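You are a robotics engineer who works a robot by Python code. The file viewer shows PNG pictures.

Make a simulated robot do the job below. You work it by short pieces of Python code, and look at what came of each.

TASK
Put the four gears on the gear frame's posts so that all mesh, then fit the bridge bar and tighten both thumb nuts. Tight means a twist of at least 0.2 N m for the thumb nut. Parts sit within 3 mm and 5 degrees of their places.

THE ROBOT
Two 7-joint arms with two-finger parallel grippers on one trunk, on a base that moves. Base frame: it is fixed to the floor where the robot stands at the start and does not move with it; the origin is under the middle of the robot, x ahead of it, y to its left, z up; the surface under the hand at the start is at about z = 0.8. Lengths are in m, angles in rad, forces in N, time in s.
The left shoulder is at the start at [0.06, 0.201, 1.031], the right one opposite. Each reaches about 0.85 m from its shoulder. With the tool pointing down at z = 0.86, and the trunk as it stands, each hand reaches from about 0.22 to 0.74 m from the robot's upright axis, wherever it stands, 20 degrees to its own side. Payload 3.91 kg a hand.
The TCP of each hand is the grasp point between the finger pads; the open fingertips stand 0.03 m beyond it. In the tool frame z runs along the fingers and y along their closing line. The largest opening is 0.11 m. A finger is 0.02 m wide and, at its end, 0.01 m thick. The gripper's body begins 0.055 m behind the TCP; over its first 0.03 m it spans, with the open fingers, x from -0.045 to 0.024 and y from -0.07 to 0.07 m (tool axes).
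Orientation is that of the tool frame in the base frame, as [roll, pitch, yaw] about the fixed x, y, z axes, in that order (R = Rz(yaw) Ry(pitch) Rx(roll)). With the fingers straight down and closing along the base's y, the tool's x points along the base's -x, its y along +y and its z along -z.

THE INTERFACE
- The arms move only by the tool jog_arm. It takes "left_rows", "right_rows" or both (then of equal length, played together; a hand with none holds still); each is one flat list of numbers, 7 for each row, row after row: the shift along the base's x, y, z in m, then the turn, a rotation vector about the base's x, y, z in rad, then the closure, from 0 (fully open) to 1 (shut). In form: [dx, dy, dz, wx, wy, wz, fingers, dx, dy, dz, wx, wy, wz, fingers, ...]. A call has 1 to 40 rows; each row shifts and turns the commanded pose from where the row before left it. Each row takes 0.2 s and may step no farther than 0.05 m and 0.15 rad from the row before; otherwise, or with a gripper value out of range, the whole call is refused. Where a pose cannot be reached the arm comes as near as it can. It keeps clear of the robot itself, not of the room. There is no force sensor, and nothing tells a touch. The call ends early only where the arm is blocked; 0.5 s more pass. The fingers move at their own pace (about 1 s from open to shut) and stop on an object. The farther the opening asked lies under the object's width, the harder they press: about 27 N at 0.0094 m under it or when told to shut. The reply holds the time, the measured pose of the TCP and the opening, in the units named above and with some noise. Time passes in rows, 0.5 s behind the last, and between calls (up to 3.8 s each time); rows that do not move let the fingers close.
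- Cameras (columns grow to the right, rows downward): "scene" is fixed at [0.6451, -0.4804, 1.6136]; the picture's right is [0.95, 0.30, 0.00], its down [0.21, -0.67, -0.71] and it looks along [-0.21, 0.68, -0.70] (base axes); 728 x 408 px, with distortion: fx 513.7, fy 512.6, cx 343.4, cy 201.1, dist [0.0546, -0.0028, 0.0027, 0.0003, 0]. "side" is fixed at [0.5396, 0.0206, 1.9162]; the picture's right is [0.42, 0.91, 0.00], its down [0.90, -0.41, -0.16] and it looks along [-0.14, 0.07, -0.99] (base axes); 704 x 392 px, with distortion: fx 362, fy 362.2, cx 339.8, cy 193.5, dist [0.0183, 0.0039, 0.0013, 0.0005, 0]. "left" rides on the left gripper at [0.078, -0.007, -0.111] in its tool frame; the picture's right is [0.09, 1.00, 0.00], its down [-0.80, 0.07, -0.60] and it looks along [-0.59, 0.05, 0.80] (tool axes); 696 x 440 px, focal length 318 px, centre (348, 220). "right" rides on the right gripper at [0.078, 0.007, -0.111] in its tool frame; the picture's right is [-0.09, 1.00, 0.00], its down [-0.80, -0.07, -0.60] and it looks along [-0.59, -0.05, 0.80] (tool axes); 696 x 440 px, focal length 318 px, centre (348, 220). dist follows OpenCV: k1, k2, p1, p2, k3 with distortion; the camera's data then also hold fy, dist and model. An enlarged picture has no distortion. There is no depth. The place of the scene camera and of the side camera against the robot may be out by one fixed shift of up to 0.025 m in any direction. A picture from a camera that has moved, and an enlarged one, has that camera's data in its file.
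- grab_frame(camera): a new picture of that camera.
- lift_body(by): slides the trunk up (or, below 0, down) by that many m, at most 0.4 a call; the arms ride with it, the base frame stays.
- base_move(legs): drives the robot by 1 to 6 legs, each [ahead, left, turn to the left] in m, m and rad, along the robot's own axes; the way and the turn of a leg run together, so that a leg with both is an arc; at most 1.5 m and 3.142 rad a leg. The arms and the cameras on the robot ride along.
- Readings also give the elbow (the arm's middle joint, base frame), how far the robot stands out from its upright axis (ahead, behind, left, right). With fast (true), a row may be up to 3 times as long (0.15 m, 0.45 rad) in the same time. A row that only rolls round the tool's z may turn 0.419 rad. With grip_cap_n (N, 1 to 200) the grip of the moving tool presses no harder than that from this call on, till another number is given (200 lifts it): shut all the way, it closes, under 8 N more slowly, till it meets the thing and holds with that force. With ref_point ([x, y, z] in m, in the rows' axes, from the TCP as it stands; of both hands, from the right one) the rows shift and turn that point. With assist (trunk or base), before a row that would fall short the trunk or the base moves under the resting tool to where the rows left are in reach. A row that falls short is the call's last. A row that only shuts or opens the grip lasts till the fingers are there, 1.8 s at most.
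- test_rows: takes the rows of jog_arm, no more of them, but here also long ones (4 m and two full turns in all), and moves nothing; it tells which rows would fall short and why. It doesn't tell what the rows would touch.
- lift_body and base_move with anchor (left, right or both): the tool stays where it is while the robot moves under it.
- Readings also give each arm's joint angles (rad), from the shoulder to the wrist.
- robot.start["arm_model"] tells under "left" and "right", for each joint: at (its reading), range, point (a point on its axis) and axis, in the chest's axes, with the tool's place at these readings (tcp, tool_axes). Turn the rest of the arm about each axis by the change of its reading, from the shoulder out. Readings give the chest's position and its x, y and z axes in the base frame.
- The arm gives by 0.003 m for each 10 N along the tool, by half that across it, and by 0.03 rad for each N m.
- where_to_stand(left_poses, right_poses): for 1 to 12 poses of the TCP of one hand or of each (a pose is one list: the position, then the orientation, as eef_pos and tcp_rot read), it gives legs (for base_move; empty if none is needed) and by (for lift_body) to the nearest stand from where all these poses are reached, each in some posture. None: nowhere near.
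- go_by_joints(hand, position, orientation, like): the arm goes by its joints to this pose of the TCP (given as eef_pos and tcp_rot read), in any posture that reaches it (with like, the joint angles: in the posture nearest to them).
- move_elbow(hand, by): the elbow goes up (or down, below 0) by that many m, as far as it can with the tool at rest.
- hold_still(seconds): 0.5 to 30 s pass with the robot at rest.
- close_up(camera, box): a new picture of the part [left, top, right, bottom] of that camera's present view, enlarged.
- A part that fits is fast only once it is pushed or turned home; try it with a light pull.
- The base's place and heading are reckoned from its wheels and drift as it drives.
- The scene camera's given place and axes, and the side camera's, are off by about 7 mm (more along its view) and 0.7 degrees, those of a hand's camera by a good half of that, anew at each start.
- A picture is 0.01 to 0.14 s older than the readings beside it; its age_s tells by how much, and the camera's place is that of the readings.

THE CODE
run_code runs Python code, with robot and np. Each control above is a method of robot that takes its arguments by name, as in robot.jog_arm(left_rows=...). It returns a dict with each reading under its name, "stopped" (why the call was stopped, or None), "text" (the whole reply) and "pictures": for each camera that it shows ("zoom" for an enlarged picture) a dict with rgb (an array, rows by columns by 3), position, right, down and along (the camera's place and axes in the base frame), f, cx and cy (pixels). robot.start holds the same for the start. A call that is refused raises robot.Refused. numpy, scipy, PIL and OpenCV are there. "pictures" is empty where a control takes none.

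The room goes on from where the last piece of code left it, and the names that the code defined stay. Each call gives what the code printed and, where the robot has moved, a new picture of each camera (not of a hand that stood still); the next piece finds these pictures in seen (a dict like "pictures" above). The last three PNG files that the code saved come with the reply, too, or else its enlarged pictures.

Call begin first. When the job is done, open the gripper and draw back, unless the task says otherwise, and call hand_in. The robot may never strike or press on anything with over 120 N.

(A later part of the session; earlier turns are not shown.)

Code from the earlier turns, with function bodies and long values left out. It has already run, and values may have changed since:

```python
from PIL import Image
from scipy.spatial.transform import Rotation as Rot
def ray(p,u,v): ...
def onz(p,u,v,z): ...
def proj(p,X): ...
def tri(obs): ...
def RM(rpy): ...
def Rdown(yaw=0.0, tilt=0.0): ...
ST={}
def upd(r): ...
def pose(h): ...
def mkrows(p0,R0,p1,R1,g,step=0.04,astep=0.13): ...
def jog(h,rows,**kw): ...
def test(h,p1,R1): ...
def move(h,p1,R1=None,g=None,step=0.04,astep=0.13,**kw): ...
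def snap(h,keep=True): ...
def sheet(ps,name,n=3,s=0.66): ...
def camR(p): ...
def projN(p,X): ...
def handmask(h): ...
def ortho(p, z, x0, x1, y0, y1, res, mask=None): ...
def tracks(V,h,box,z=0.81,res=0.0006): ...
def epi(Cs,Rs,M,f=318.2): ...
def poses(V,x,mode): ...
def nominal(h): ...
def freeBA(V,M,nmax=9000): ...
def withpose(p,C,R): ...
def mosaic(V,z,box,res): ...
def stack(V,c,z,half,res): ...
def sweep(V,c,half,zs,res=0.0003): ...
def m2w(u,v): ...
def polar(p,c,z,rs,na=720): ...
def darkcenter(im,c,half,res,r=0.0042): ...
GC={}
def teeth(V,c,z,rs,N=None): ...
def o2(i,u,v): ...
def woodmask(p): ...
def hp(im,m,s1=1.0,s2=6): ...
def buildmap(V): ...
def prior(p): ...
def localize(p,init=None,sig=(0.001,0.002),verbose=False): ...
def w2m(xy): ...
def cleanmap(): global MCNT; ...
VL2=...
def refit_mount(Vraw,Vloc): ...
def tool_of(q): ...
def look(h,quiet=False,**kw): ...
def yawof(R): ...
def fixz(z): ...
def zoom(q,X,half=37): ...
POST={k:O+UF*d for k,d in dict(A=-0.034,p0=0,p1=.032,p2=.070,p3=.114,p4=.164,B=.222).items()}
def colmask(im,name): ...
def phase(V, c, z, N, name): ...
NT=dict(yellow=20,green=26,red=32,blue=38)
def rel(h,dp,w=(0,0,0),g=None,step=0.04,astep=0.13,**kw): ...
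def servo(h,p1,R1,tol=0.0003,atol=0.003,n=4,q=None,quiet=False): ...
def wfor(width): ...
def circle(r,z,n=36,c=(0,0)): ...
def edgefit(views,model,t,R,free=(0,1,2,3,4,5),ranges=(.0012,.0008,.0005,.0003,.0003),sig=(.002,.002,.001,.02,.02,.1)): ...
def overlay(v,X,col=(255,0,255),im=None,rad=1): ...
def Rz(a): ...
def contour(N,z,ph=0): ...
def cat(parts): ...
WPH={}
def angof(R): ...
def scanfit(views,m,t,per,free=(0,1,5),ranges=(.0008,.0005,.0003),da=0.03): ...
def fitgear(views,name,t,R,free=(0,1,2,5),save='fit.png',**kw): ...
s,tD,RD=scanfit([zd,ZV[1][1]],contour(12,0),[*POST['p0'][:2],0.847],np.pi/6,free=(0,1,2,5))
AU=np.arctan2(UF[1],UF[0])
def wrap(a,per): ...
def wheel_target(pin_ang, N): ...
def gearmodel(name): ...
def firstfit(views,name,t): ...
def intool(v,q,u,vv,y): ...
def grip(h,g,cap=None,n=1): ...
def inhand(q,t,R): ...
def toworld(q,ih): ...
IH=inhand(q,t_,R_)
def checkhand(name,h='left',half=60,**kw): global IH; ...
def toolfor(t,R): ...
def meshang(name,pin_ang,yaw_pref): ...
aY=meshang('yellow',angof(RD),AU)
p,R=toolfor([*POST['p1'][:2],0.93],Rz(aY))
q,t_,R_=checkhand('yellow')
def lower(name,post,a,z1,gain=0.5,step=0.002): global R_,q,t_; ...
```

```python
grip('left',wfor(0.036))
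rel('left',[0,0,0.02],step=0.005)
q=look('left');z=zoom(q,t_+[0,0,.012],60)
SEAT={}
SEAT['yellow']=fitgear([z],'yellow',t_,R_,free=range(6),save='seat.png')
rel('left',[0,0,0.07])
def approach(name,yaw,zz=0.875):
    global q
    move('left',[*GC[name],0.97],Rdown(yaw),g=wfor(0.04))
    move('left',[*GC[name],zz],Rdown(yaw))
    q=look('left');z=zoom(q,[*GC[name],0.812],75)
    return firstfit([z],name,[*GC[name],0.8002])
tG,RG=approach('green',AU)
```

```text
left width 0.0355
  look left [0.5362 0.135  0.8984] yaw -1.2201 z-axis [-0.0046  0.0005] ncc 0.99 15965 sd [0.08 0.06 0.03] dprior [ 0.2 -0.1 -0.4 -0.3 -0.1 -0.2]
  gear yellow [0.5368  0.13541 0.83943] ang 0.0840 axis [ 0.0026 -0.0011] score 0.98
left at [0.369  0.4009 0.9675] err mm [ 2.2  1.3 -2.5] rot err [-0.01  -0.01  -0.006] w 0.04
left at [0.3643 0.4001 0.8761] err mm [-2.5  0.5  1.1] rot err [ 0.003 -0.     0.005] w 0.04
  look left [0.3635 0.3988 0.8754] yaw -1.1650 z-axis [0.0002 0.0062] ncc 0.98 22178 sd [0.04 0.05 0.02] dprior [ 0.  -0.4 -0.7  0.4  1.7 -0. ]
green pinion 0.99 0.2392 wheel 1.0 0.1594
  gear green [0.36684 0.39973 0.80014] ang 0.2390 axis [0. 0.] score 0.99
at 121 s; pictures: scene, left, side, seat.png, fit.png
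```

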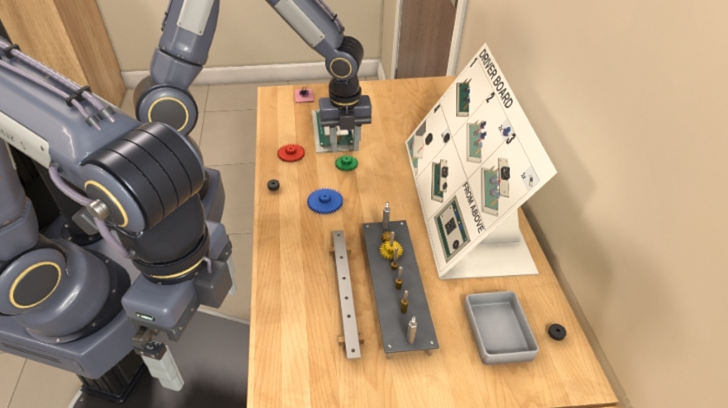

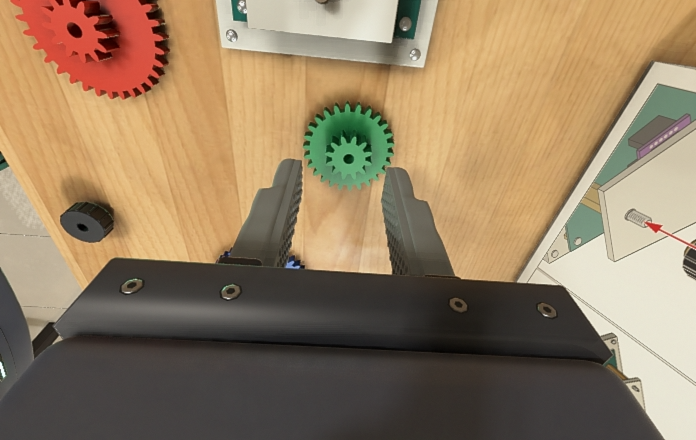

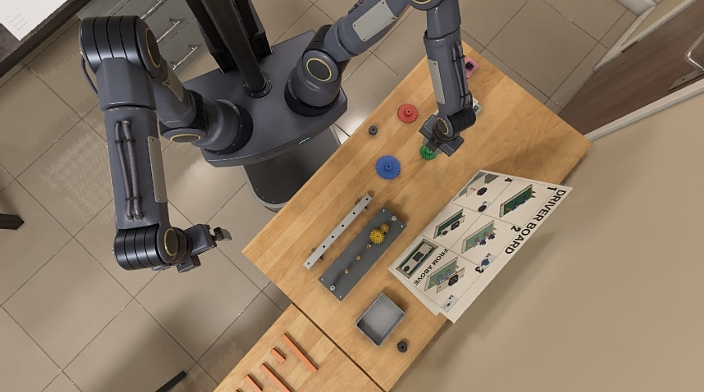

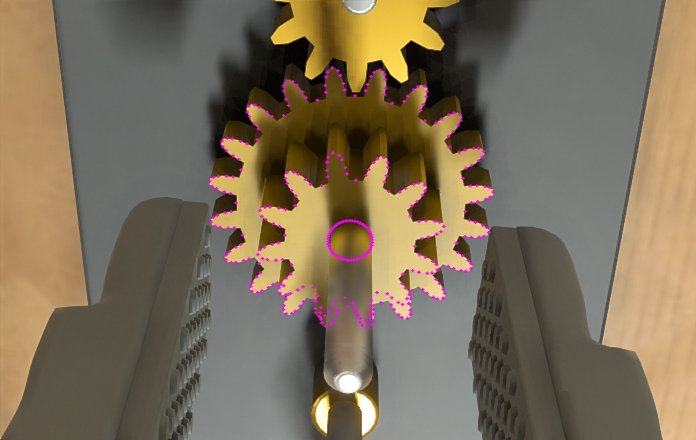

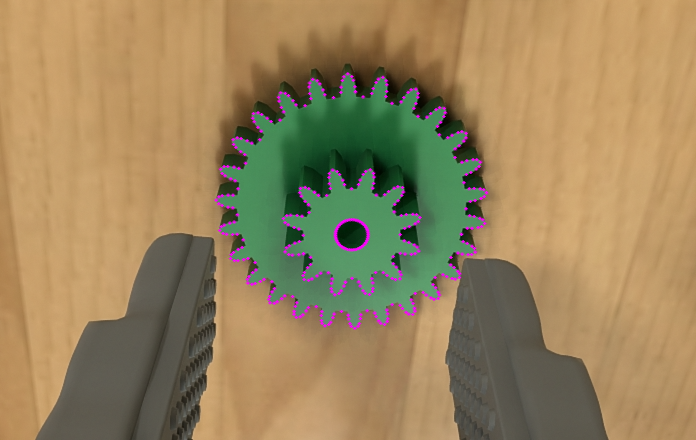

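```python
def pick(name,t,R,yawpref):
    global q,t_,R_,IH
    gy=yawpref+wrap(angof(R)+np.pi/12-yawpref,np.pi/6);print('grasp yaw',gy)
    q=servo('left',[*t[:2],0.855],Rdown(gy),tol=0.001,atol=0.01,q=q,n=2)
    q=servo('left',[*t[:2],0.8435],Rdown(gy),tol=0.0008,atol=0.008,q=q,n=2)
    q=servo('left',[*t[:2],0.8393],Rdown(gy),tol=0.0007,atol=0.008,q=q,n=3)
    grip('left',wfor(0.032));grip('left',1.0,cap=20)
    q=look('left');z=zoom(q,[*t[:2],0.812],75)
    t_,R_=fitgear([z],name,t,R,free=range(6));IH=inhand(q,t_,R_)
    rel('left',[0,0,0.03],step=0.01)
    q,t_,R_=checkhand(name,half=75)
pick('green',tG,RG,AU)
```

```text
grasp yaw -1.0700382612224737
  servo 0 err mm [-3.35 -0.89 20.37] mrad [  6.2   0.1 -94.9] ncc 0.98 [0.04 0.05 0.02]
  servo 1 err mm [ 0.42 -1.04 -0.01] mrad [4.1 3.5 4. ] ncc 0.98 [0.04 0.03 0.02]
  servo 2 err mm [-0.21  0.63  0.29] mrad [-5.1  1.9 -5.1] ncc 0.98 [0.04 0.04 0.02]
  servo 0 err mm [-0.21  0.63 11.79] mrad [-5.1  1.9 -5.1] ncc 0.98 [0.04 0.04 0.02]
  servo 1 err mm [ 0.25 -1.42  1.6 ] mrad [ 5.1 -2.9  3.8] ncc 0.98 [0.04 0.03 0.02]
  servo 2 err mm [ 0.53  1.24 -1.13] mrad [-2.5  2.3 -2.6] ncc 0.98 [0.04 0.03 0.02]
  servo 0 err mm [0.53 1.24 3.07] mrad [-2.5  2.3 -2.6] ncc 0.98 [0.04 0.03 0.02]
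  servo 1 err mm [-0.1  -0.08  0.84] mrad [-2.5  2.4 -2.5] ncc 0.98 [0.04 0.03 0.02]
  servo 2 err mm [-0.39  0.64 -0.49] mrad [-0.6 -5.   6.3] ncc 0.98 [0.04 0.03 0.02]
  servo 3 err mm [ 0.34  0.17 -0.09] mrad [ 7.2 -1.5 -2.5] ncc 0.98 [0.04 0.03 0.02]
left width 0.0317
left width 0.0259
  look left [0.367  0.4001 0.8393] yaw -1.0720 z-axis [-0.0024  0.0044] ncc 0.98 19299 sd [0.04 0.03 0.02] dprior [ 0.2 -0.5 -0.2  0.  -0.2  0.1]
  gear green [0.36766 0.39965 0.80014] ang 0.2381 axis [ 0.0018 -0.0008] score 0.99
  look left [0.3677 0.3998 0.8696] yaw -1.0724 z-axis [-0.0026  0.0048] ncc 0.98 22937 sd [0.04 0.04 0.02] dprior [-0.6 -0.4  0.   0.2  0.   0.8]
  gear green [0.36831 0.39933 0.83031] ang 0.2372 axis [ 0.0039 -0.0011] score 0.97
  in hand [-0.0009   0.00033  0.03928] [ 0.0027  0.0029 -1.    ] w 0.0259
at 133 s; pictures: scene, left, side, fit.png
```

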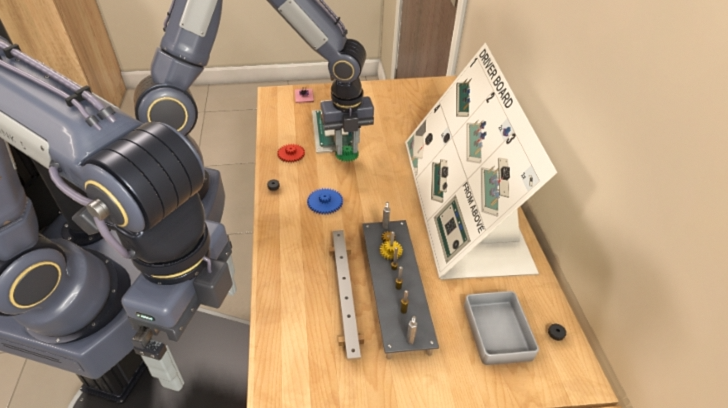

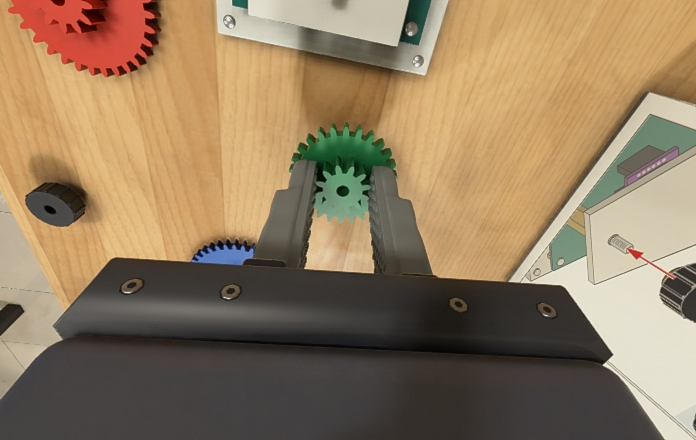

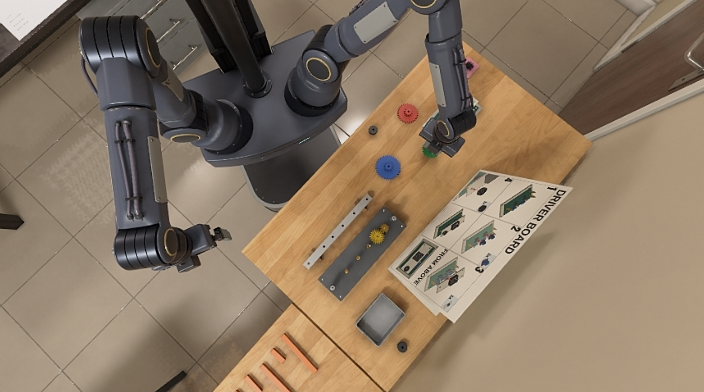

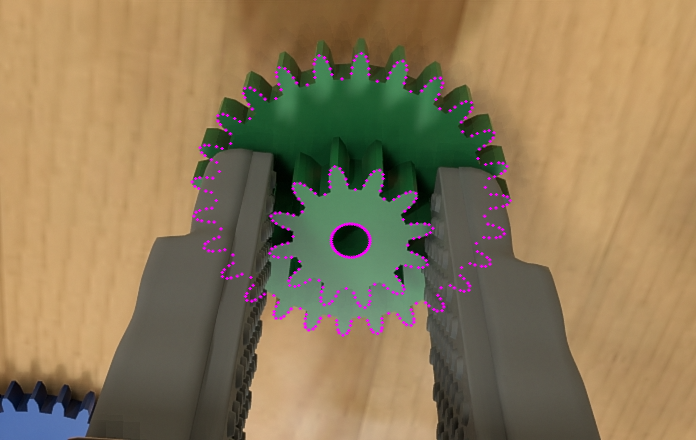

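```python
def servo(h,p1,R1,tol=0.0003,atol=0.003,n=4,q=None,quiet=False):
    for i in range(n+1):
        if q is None or i>0:q=look(h,quiet=True)
        dp=np.array(p1)-q['vp'];w=Rot.from_matrix(R1@q['vR'].T).as_rotvec()
        if not quiet:print('  servo',i,'err mm',(-dp*1000).round(2),'mrad',(-w*1000).round(1),'ncc %.2f'%q['ncc'],q['sd'][:3].round(2))
        if (np.linalg.norm(dp)<tol and np.linalg.norm(w)<atol) or i==n:break
        dp=dp-np.clip(dp*0.45,-.0005,.0005);w=w-np.clip(w*0.7,-.004,.004)
        rel(h,dp,w)
    return q
def carry(name,post,pin_ang):
    global q,t_,R_
    a=meshang(name,pin_ang,AU)
    p,R=toolfor([*post[:2],0.93],Rz(a));print(a,p,yawof(R))
    rel('left',[0,0,p[2]-q['vp'][2]])
    move('left',p,R)
    q=servo('left',*toolfor([*post[:2],0.915],Rz(a)),tol=0.001,atol=0.008,n=2)
    q=servo('left',*toolfor([*post[:2],0.899],Rz(a)),tol=0.0005,atol=0.008,n=4,q=q)
    q,t_,R_=checkhand(name,half=75);print((t_-post)*1000)
    return a
aG=carry('green',POST['p2'],angof(SEAT['yellow'][1]))
```

```text
0.14550620333580433 [0.55117396 0.10098079 0.96928531] -1.1640041953712428
left at [0.5503 0.1024 0.9675] err mm [-0.9  1.4 -1.8] rot err [-0.006 -0.002 -0.004] w 0.0259
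  servo 0 err mm [-0.41 -0.55 13.79] mrad [-7.   0.2 -3.1] ncc 0.99 [0.04 0.05 0.02]
  servo 1 err mm [-0.95  0.29  1.2 ] mrad [-7.1  0.2 -3. ] ncc 0.99 [0.04 0.05 0.02]
  servo 2 err mm [-0.08 -0.12  0.4 ] mrad [ 3.9 -4.7  5.7] ncc 0.99 [0.04 0.05 0.02]
  servo 0 err mm [-0.08 -0.12 16.4 ] mrad [ 3.9 -4.7  5.7] ncc 0.99 [0.04 0.05 0.02]
  servo 1 err mm [-0.55  1.26  1.12] mrad [ 1.2  4.3 -3.2] ncc 0.99 [0.04 0.05 0.02]
  servo 2 err mm [-0.26 -0.22  0.41] mrad [ 1.2  4.2 -3.3] ncc 0.99 [0.04 0.04 0.02]
  servo 3 err mm [-0.45 -0.63  0.61] mrad [ 3.8 -3.1  5.5] ncc 0.99 [0.04 0.04 0.02]
  servo 4 err mm [ 0.23  0.34 -0.21] mrad [ 3.9 -3.1  5.5] ncc 0.99 [0.04 0.05 0.02]
  look left [0.5514 0.1013 0.9381] yaw -1.1585 z-axis [0.0046 0.0074] ncc 0.99 22625 sd [0.04 0.04 0.02] dprior [-0.9 -1.2  0.1 -1.   0.5  0.2]
  gear green [0.55224 0.10085 0.89874] ang 0.1514 axis [-0.0059 -0.0014] score 0.95
  in hand [-0.00097  0.00031  0.03934] [ 0.0061  0.0012 -1.    ] w 0.0259
[  0.34470284   0.42057645 898.7449251 ]
at 143 s; pictures: scene, left, side, fit.png
```

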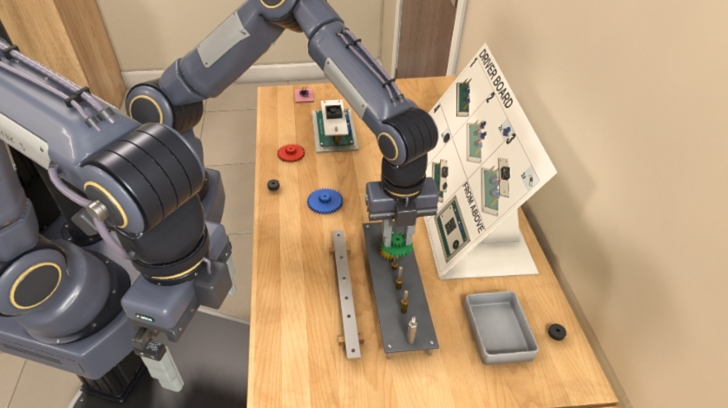

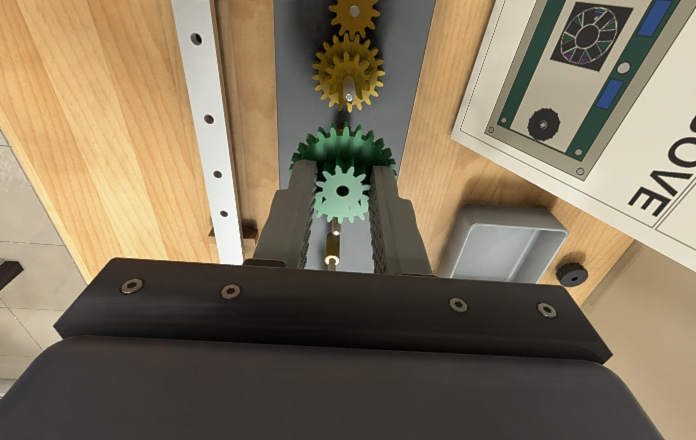

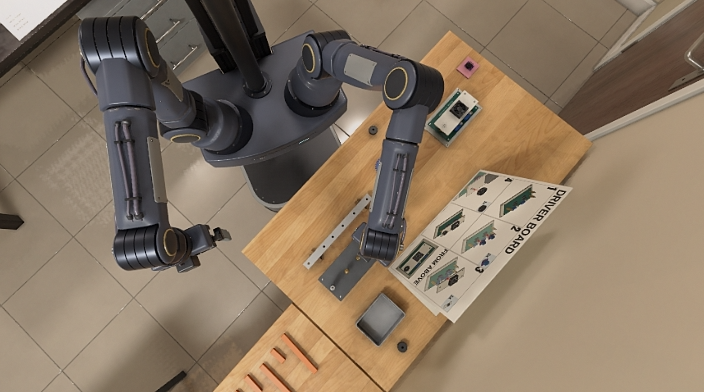

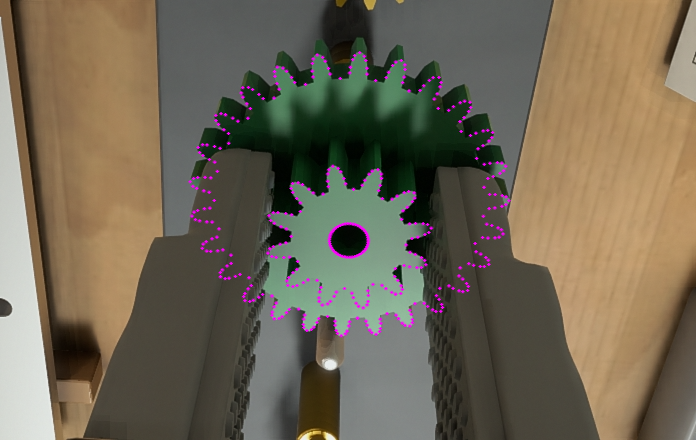

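```python
def lower(name,post,a,z1,gain=0.5,step=0.002):
    global q,t_,R_
    d=np.array([*post[:2],z1])-t_;d[:2]*=gain
    w=Rot.from_matrix(Rz(a)@R_.T).as_rotvec();w=np.where(abs(w)>0.008,w*0.6,0)
    rel('left',d,w,step=step)
    q,t_,R_=checkhand(name,half=75);print('  -> off mm',((t_-[*post[:2],z1])*1000).round(2),'ang err %.4f'%(angof(R_)-a))
    return t_[2]-z1
for z1 in(0.891,0.884,0.872,0.860,0.854,0.8478):
    if lower('green',POST['p2'],aG,z1)>0.0017:break
```

```text
look left [0.5511 0.1007 0.9305] yaw -1.1585 z-axis [0.0046 0.0076] ncc 0.99 21895 sd [0.04 0.04 0.02] dprior [ 0.2 -0.5 -0.1 -1.   1.  -0. ]
  gear green [0.55195 0.10028 0.89126] ang 0.1508 axis [-0.0059 -0.0001] score 0.95
  in hand [-0.00096  0.00029  0.03929] [ 0.0074  0.0018 -1.    ] w 0.0259
  -> off mm [ 0.05 -0.14  0.26] ang err 0.0053
  look left [0.551  0.1011 0.9237] yaw -1.1586 z-axis [0.005  0.0071] ncc 0.99 20808 sd [0.04 0.04 0.02] dprior [ 0.3  0.  -0.7 -2.2  0.5  1.1]
  gear green [0.55181 0.10062 0.88444] ang 0.1509 axis [-0.0062 -0.0002] score 0.94
  in hand [-0.00092  0.00029  0.03924] [ 0.0068  0.0016 -1.    ] w 0.0259
  -> off mm [-0.09  0.2   0.44] ang err 0.0054
  look left [0.5511 0.1007 0.9103] yaw -1.1584 z-axis [0.0049 0.0075] ncc 0.99 19358 sd [0.04 0.04 0.02] dprior [-0.1 -0.6  0.1 -0.8  0.7  0.2]
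  gear green [0.55187 0.10037 0.87113] ang 0.1513 axis [-0.0052 -0.0008] score 0.93
  in hand [-0.00086  0.00029  0.03916] [ 0.0063  0.0024 -1.    ] w 0.0259
  -> off mm [-0.03 -0.06 -0.87] ang err 0.0058
  look left [0.551  0.1008 0.8991] yaw -1.1585 z-axis [0.0049 0.0078] ncc 0.99 17170 sd [0.04 0.04 0.02] dprior [-0.4  0.3 -0.1  0.5  0.6  0.2]
  gear green [0.55181 0.10045 0.86004] ang 0.1514 axis [-0.0054 -0.0008] score 0.93
  in hand [-0.0008   0.0003   0.03902] [ 0.0066  0.0024 -1.    ] w 0.0259
  -> off mm [-0.09  0.03  0.04] ang err 0.0059
  look left [0.5509 0.1011 0.8935] yaw -1.1586 z-axis [0.0051 0.007 ] ncc 0.99 16977 sd [0.04 0.04 0.02] dprior [-0.  -0.4 -0.  -0.4  0.4  1.2]
  gear green [0.55171 0.10076 0.85452] ang 0.1513 axis [-0.0053 -0.0006] score 0.92
  in hand [-0.00076  0.00029  0.03896] [ 0.0059  0.0023 -1.    ] w 0.0259
  -> off mm [-0.19  0.33  0.52] ang err 0.0058
  look left [0.5509 0.101  0.8871] yaw -1.1583 z-axis [0.0047 0.008 ] ncc 0.99 16238 sd [0.04 0.04 0.02] dprior [-0.4  0.2 -0.4 -0.6  1.3  0.5]
  gear green [0.55169 0.10079 0.84829] ang 0.1519 axis [-0.0051 -0.003 ] score 0.93
  in hand [-0.0007   0.0003   0.03886] [ 0.0048  0.0016 -1.    ] w 0.0259
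  -> off mm [-0.21  0.36  0.49] ang err 0.0064
at 154 s; pictures: scene, left, side, fit.png
```

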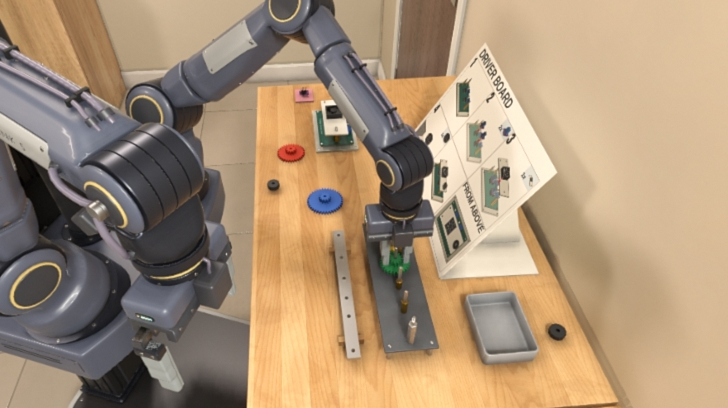

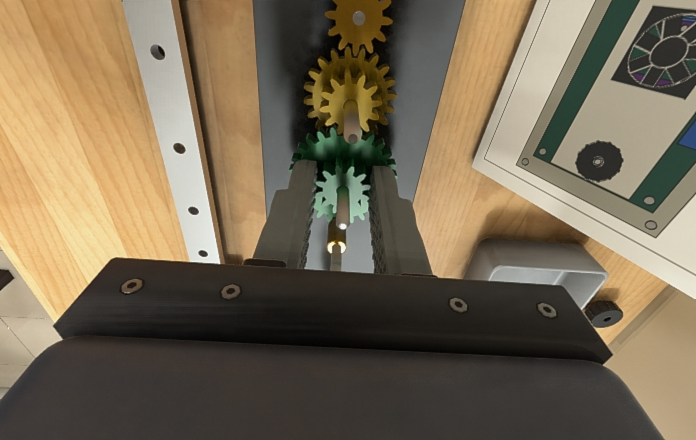

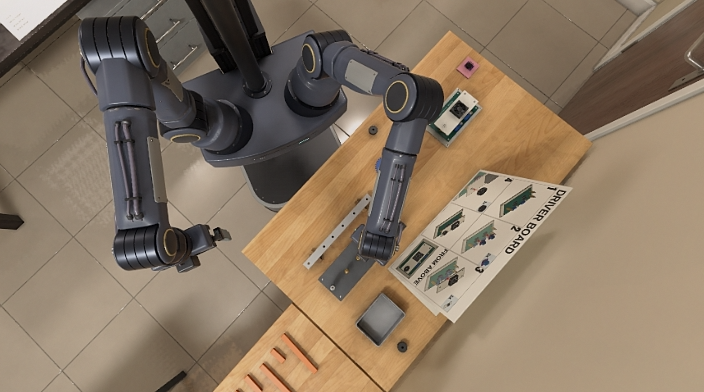

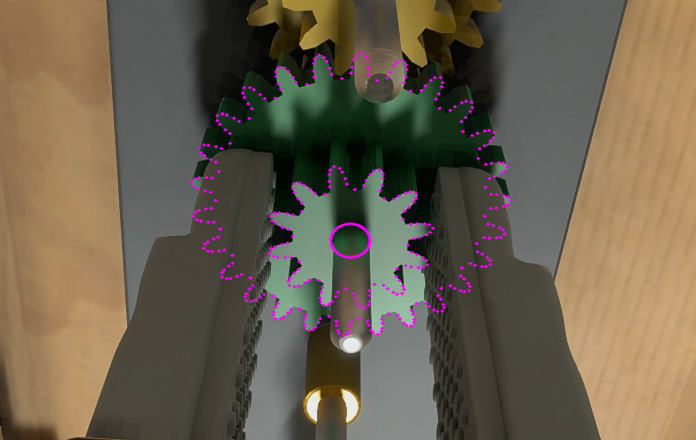

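```python
def release(name):
    global q
    grip('left',wfor(0.036))
    rel('left',[0,0,0.02],step=0.005)
    q=look('left');z=zoom(q,t_+[0,0,.012],75)
    SEAT[name]=fitgear([z],name,t_,R_,free=range(6),save='seat.png')
    rel('left',[0,0,0.97-q['vp'][2]])
release('green')
p0,R0=pose('left')
rows=mkrows(p0,R0,[*GC['red'],0.97],Rdown(AU),0.6)+mkrows(np.array([*GC['red'],0.97]),Rdown(AU),[*GC['red'],0.838],Rdown(AU),0.6)
print(robot.test_rows(left_rows=[float(x) for r_ in rows for x in r_])['text'])
```

```text
left width 0.036
  look left [0.551  0.1012 0.9055] yaw -1.1671 z-axis [0.004  0.0079] ncc 0.99 18576 sd [0.04 0.04 0.02] dprior [-0.1  0.3  0.3 -1.6 -0.  -0.4]
  gear green [0.55166 0.10066 0.84831] ang 0.1431 axis [0.0026 0.0007] score 0.98
every row is in reach
at 157 s; pictures: scene, left, side, seat.png
```

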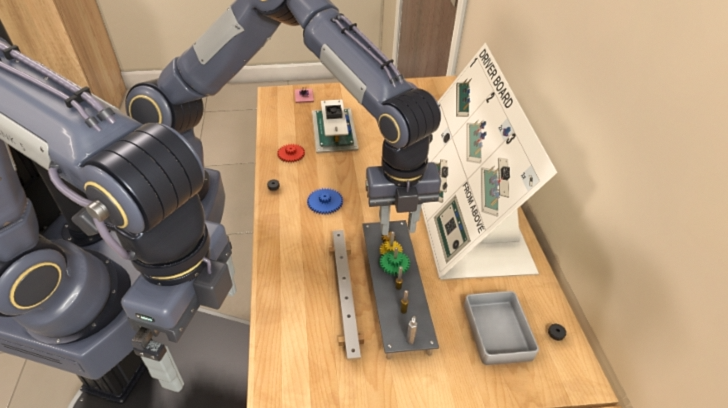

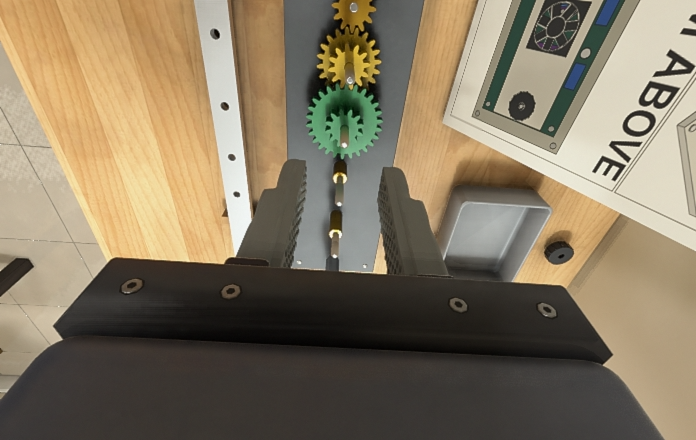

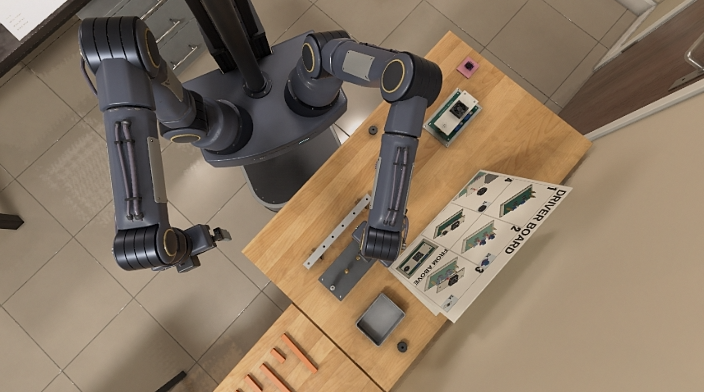

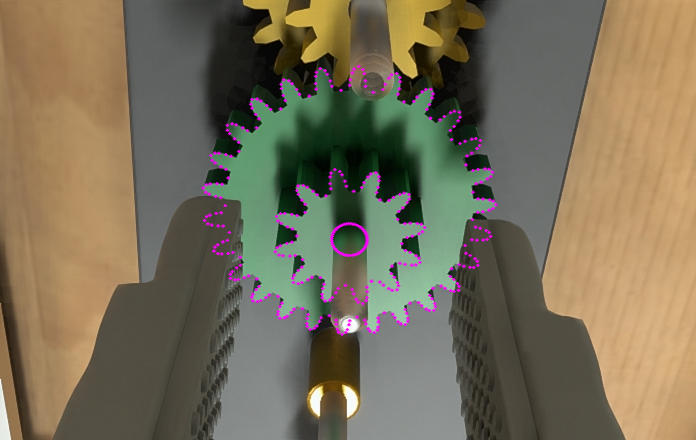

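```python
tR_,RR_=approach('red',AU)
print(ST['left_joint angles'],ST['left_elbow'])
```

```text
left at [0.2251 0.3961 0.9687] err mm [-1.5 -0.4 -1.3] rot err [-0.007 -0.002  0.001] w 0.04
left at [0.226  0.3967 0.8764] err mm [-0.6  0.2  1.4] rot err [-0.001  0.007  0.003] w 0.04
  look left [0.2267 0.3966 0.8772] yaw -1.1673 z-axis [-0.0055 -0.0004] ncc 0.98 18876 sd [0.03 0.06 0.03] dprior [ 0.6  0.1  0.9  0.4 -1.9 -0.2]
red pinion 1.0 0.3272 wheel 0.99 0.1652
  gear red [0.22651 0.39657 0.8001 ] ang 0.3272 axis [0. 0.] score 0.99
[0.709, 0.045, -0.073, 2.316, -0.461, 0.581, -1.587] [0.0715, 0.3244, 1.345]
at 161 s; pictures: scene, left, side, fit.png
```

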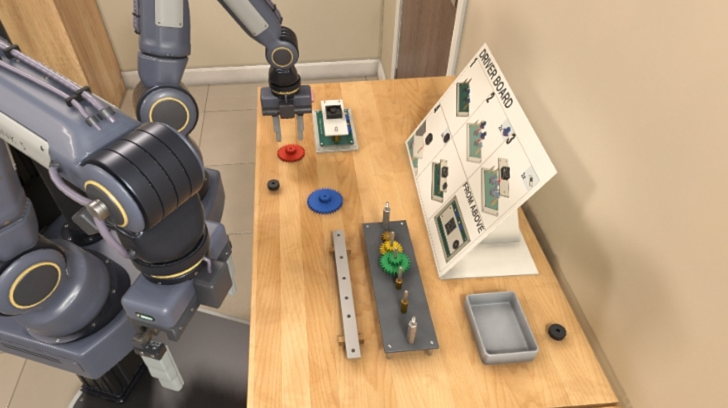

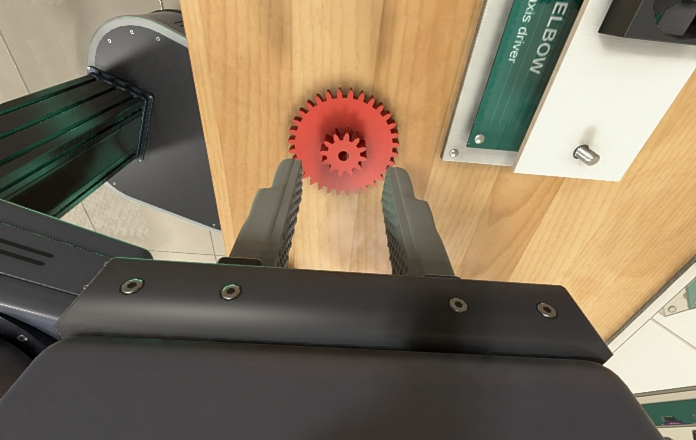

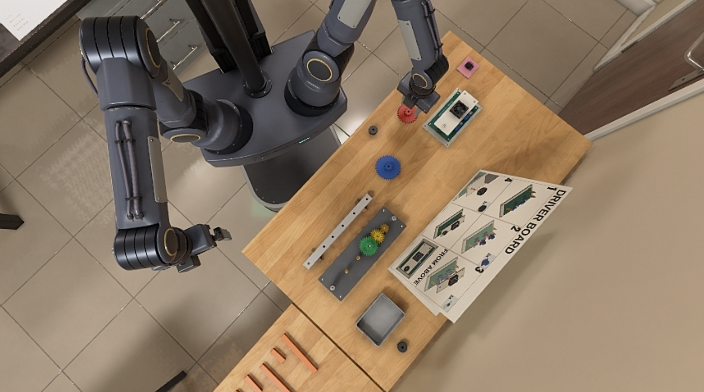

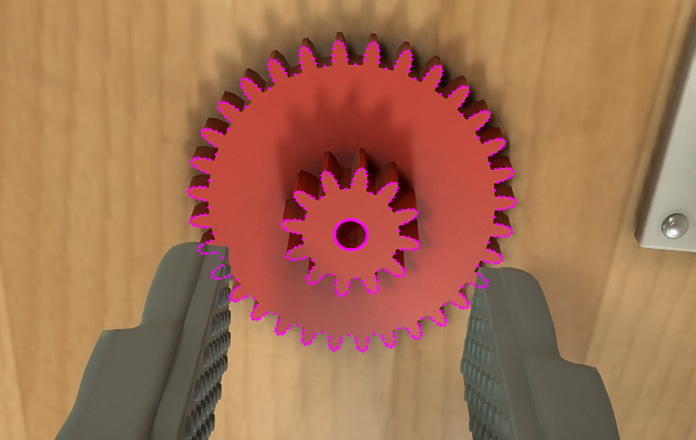

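```python
print(tri([(q,514,172),(VL2[0],386/.66,0.0+63/.66)]))
Image.fromarray(np.vstack([VL2[2]['rgb'][:280],VL2[1]['rgb'][:280],q['rgb'][:280]])).save('a.png')
for zz in (0.84,0.85,0.86,0.87,0.88):
    X=onz(q,514,172,zz);print(zz,X.round(3),projN(VL2[2],X)[0].round(0),projN(VL2[1],X)[0].round(0)+[0,280])
```

```text
(array([0.33513515, 0.44833982, 0.83746251]), [array([51.9,  9.3]), array([-13. , -38.9])])
0.84 [0.305 0.44  0.84 ] [529. 142.] [551. 405.]
0.85 [0.297 0.442 0.85 ] [547. 141.] [565. 395.]
0.86 [0.289 0.443 0.86 ] [567. 140.] [581. 384.]
0.87 [0.282 0.445 0.87 ] [588. 139.] [598. 372.]
0.88 [0.274 0.447 0.88 ] [613. 139.] [617. 358.]
at 161 s; pictures: a.png
```

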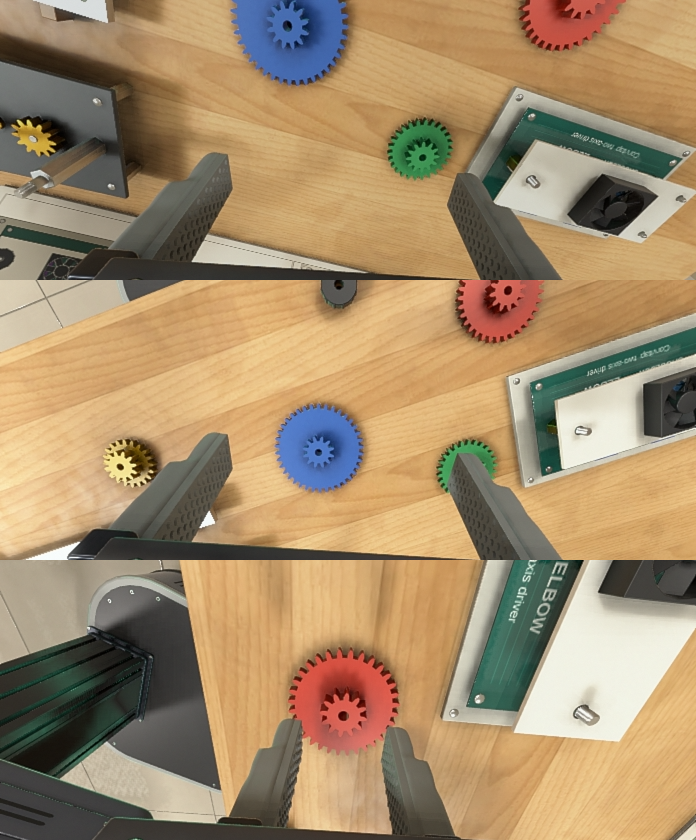

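```python
pick('red',tR_,RR_,AU)
print(IH)
```

```text
grasp yaw -0.981846523713829
  servo 0 err mm [ 0.15  0.06 22.21] mrad [  -0.9    5.5 -185.4] ncc 0.98 [0.03 0.06 0.03]
  servo 1 err mm [ 2.17  1.07 -0.18] mrad [-0.1  1.8 -4.4] ncc 0.97 [0.04 0.09 0.05]
  servo 2 err mm [ 0.42 -0.25  0.19] mrad [-0.1  1.6 -4.6] ncc 0.97 [0.04 0.09 0.05]
  servo 0 err mm [ 0.42 -0.25 11.69] mrad [-0.1  1.6 -4.6] ncc 0.97 [0.04 0.09 0.05]
  servo 1 err mm [-0.69 -0.21  0.51] mrad [-0.   1.7 -4.8] ncc 0.96 [0.04 0.1  0.05]
  servo 2 err mm [-0.77  0.01 -0.16] mrad [-0.1  1.7 -4.7] ncc 0.96 [0.04 0.1  0.05]
  servo 0 err mm [-0.77  0.01  4.04] mrad [-0.1  1.7 -4.7] ncc 0.96 [0.04 0.1  0.05]
  servo 1 err mm [0.52 0.73 0.39] mrad [-0.5  2.8  4. ] ncc 0.96 [0.04 0.1  0.05]
  servo 2 err mm [-0.24 -0.37 -0.3 ] mrad [-0.7  2.8  4. ] ncc 0.96 [0.04 0.1  0.05]
left width 0.032
left width 0.0258
  look left [0.226  0.3961 0.8395] yaw -0.9780 z-axis [ 0.002 -0.   ] ncc 0.96 11774 sd [0.04 0.1  0.05] dprior [ 0.8 -0.1  0.2 -0.3  0.8 -1.2]
  gear red [0.22647 0.39606 0.80018] ang 0.3268 axis [0.0021 0.0002] score 0.97
  look left [0.2266 0.397  0.8703] yaw -0.9781 z-axis [ 0.0019 -0.0004] ncc 0.97 15597 sd [0.04 0.08 0.04] dprior [ 0.2  0.2  0.5 -0.5 -0.3 -1.5]
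  gear red [0.22718 0.39687 0.8309 ] ang 0.3272 axis [0.0005 0.0011] score 0.97
  in hand [-0.00034  0.00032  0.0394 ] [-0.0008  0.0023 -1.    ] w 0.0258
(array([-0.00034268,  0.0003228 ,  0.03939991]), array([[-0.26247605,  0.96493821, -0.0007596 ],
       [ 0.96493548,  0.26247711,  0.00230069],
       [ 0.0024194 , -0.00012909, -0.99999706]]))
at 172 s; pictures: scene, left, side, fit.png
```

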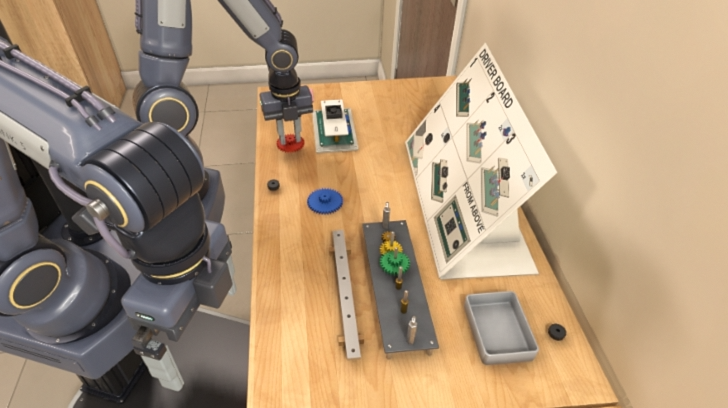

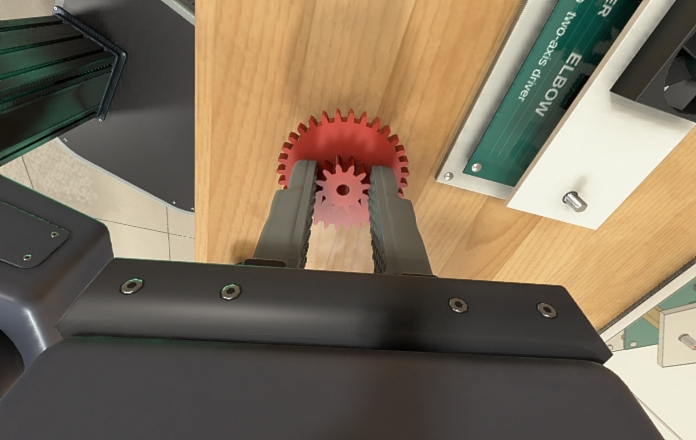

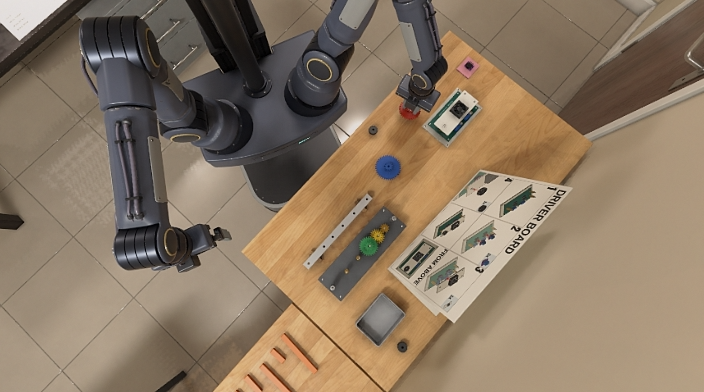

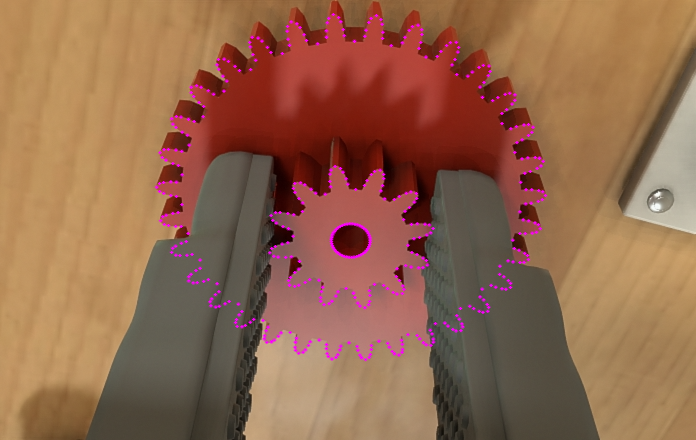

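```python
aR=carry('red',POST['p3'],angof(SEAT['green'][1]))
if np.linalg.norm((t_-POST['p3'])[:2])<0.0009:
    for z1 in(0.891,0.884,0.869,0.863,0.8568):
        if lower('red',POST['p3'],aR,z1)>0.0017:break
```

```text
0.17042781627459888 [0.56859    0.06009883 0.96939879] -1.1347811059628494
left at [0.5671 0.0588 0.9691] err mm [-1.5 -1.3 -0.3] rot err [ 0.002 -0.    -0.006] w 0.0258
  servo 0 err mm [-1.31 -1.3  15.04] mrad [ 3.7  0.6 -4.3] ncc 0.99 [0.04 0.04 0.02]
  servo 1 err mm [-1.04  0.06 -0.04] mrad [ 3.7  0.6 -4.4] ncc 0.99 [0.04 0.04 0.02]
  servo 2 err mm [-0.33  0.89  0.07] mrad [ 3.7  0.7 -4.4] ncc 0.99 [0.03 0.04 0.02]
  servo 0 err mm [-0.33  0.89 16.07] mrad [ 3.7  0.7 -4.4] ncc 0.99 [0.03 0.04 0.02]
  servo 1 err mm [0.33 0.07 1.29] mrad [-0.5  1.3  1.4] ncc 0.99 [0.03 0.03 0.01]
  servo 2 err mm [0.09 0.63 0.49] mrad [-0.5  1.3  1.3] ncc 0.99 [0.03 0.03 0.01]
  servo 3 err mm [0.09 0.13 0.62] mrad [-0.5  1.4  1.2] ncc 0.99 [0.03 0.03 0.01]
  servo 4 err mm [0.09 0.19 0.64] mrad [-0.5  1.3  1.3] ncc 0.99 [0.03 0.03 0.01]
  look left [0.5687 0.0603 0.939 ] yaw -1.1335 z-axis [ 0.0011 -0.0002] ncc 0.99 29387 sd [0.03 0.03 0.01] dprior [ 0.2 -0.   0.5  0.4  1.6 -1.4]
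  gear red [0.56909 0.06016 0.89971] ang 0.1712 axis [0.0032 0.0021] score 0.95
  in hand [-0.00026  0.00029  0.03933] [-0.0002  0.0047 -1.    ] w 0.0258
[ -0.03267221   0.22549147 899.706977  ]
  look left [0.5687 0.0605 0.9299] yaw -1.1335 z-axis [ 0.0019 -0.0023] ncc 0.99 28576 sd [0.03 0.03 0.01] dprior [-0.1  0.5 -0.6 -0.1  2.1 -1.4]
  gear red [0.56917 0.06029 0.89061] ang 0.1711 axis [0.0015 0.0042] score 0.97
  in hand [-0.00026  0.0003   0.0393 ] [ 0.0003  0.0039 -1.    ] w 0.0258
  -> off mm [ 0.05  0.35 -0.39] ang err 0.0007
  look left [0.5687 0.0601 0.9241] yaw -1.1335 z-axis [0.0009 0.0001] ncc 0.99 27987 sd [0.03 0.03 0.01] dprior [-0.1  0.2  0.5 -0.2  1.5 -0.5]
  gear red [0.56906 0.05997 0.88479] ang 0.1712 axis [0.0027 0.0024] score 0.96
  in hand [-0.00026  0.00029  0.0393 ] [ 0.0007  0.0043 -1.    ] w 0.0258
  -> off mm [-0.06  0.04  0.79] ang err 0.0008
  look left [0.5684 0.0603 0.9086] yaw -1.1335 z-axis [ 0.0018 -0.0007] ncc 0.99 26022 sd [0.03 0.03 0.02] dprior [ 0.3 -0.6  0.4  0.3  1.9  0. ]
  gear red [0.56886 0.06024 0.86945] ang 0.1713 axis [0.0022 0.002 ] score 0.97
  in hand [-0.00019  0.0003   0.03918] [-0.0005  0.0042 -1.    ] w 0.0258
  -> off mm [-0.26  0.3   0.45] ang err 0.0009
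  look left [0.5684 0.0603 0.9023] yaw -1.1336 z-axis [ 0.0023 -0.0012] ncc 0.99 25245 sd [0.03 0.03 0.01] dprior [ 0.1 -0.1  0.3 -0.7  1.2 -0.5]
  gear red [0.56886 0.06022 0.86314] ang 0.1713 axis [0.0006 0.0024] score 0.98
  in hand [-0.0002   0.0003   0.03918] [-0.0002  0.0031 -1.    ] w 0.0258
  -> off mm [-0.26  0.29  0.14] ang err 0.0009
  look left [0.5684 0.0601 0.8963] yaw -1.1332 z-axis [0.0015 0.0003] ncc 0.99 24359 sd [0.03 0.03 0.02] dprior [ 0.  -0.2 -0.  -0.2  1.3 -1.4]
  gear red [0.56881 0.06008 0.85715] ang 0.1713 axis [0.003  0.0008] score 0.93
  in hand [-0.00017  0.00029  0.03913] [-0.0009  0.0046 -1.    ] w 0.0258
  -> off mm [-0.31  0.14  0.35] ang err 0.0009
at 192 s; pictures: scene, left, side, fit.png
```

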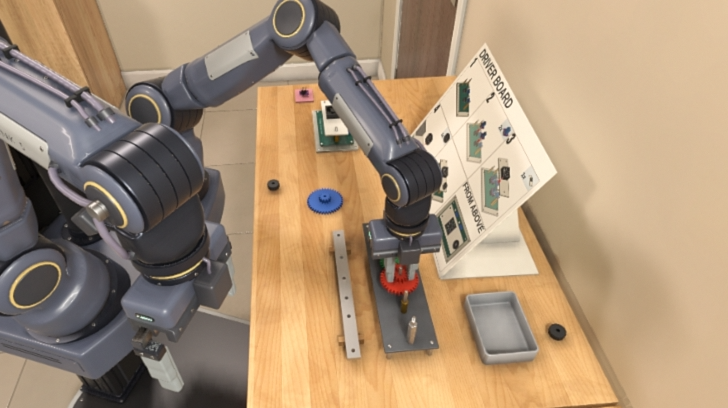

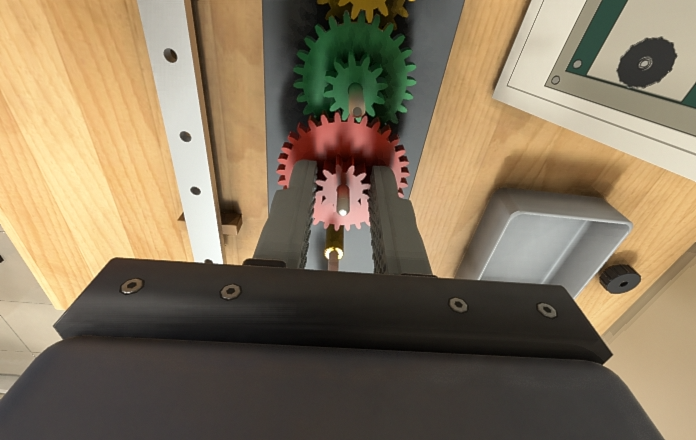

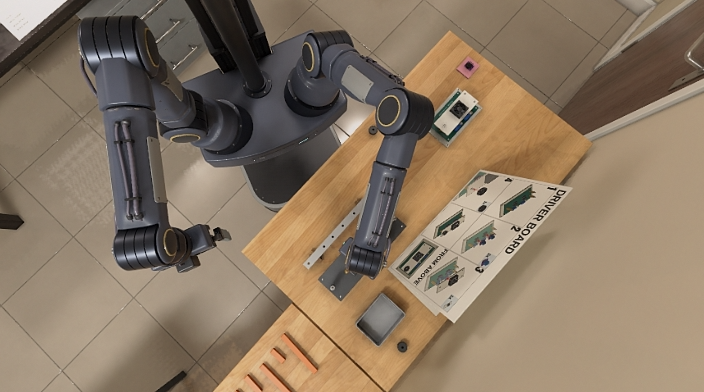

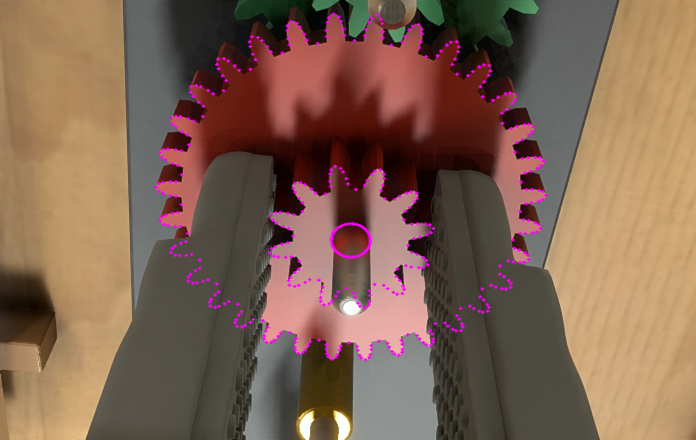

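```python
release('red')
tB,RB=approach('blue',AU)
```

```text
left width 0.0358
  look left [0.5683 0.0597 0.9147] yaw -1.1332 z-axis [0.0005 0.0005] ncc 0.99 26985 sd [0.03 0.03 0.01] dprior [-0.8 -0.8 -0.3 -0.2  1.4 -1.3]
  gear red [0.5688  0.06011 0.85725] ang 0.1711 axis [0.0015 0.0015] score 0.97
left at [0.3611 0.261  0.9717] err mm [ 1.8 -1.7  1.7] rot err [-0.    -0.004 -0.002] w 0.0397
left at [0.3581 0.2633 0.8756] err mm [-1.2  0.6  0.6] rot err [ 0.     0.002 -0.001] w 0.0397
  look left [0.3567 0.2629 0.8747] yaw -1.1717 z-axis [-0.0012 -0.0006] ncc 0.99 27349 sd [0.02 0.04 0.01] dprior [-0.9  0.2 -0.7 -1.1  0.5 -1.8]
blue pinion 1.0 0.3461 wheel 0.99 0.0717
  gear blue [0.35932 0.26259 0.80014] ang 0.3457 axis [0. 0.] score 0.99
at 199 s; pictures: scene, left, side, seat.png, fit.png
```

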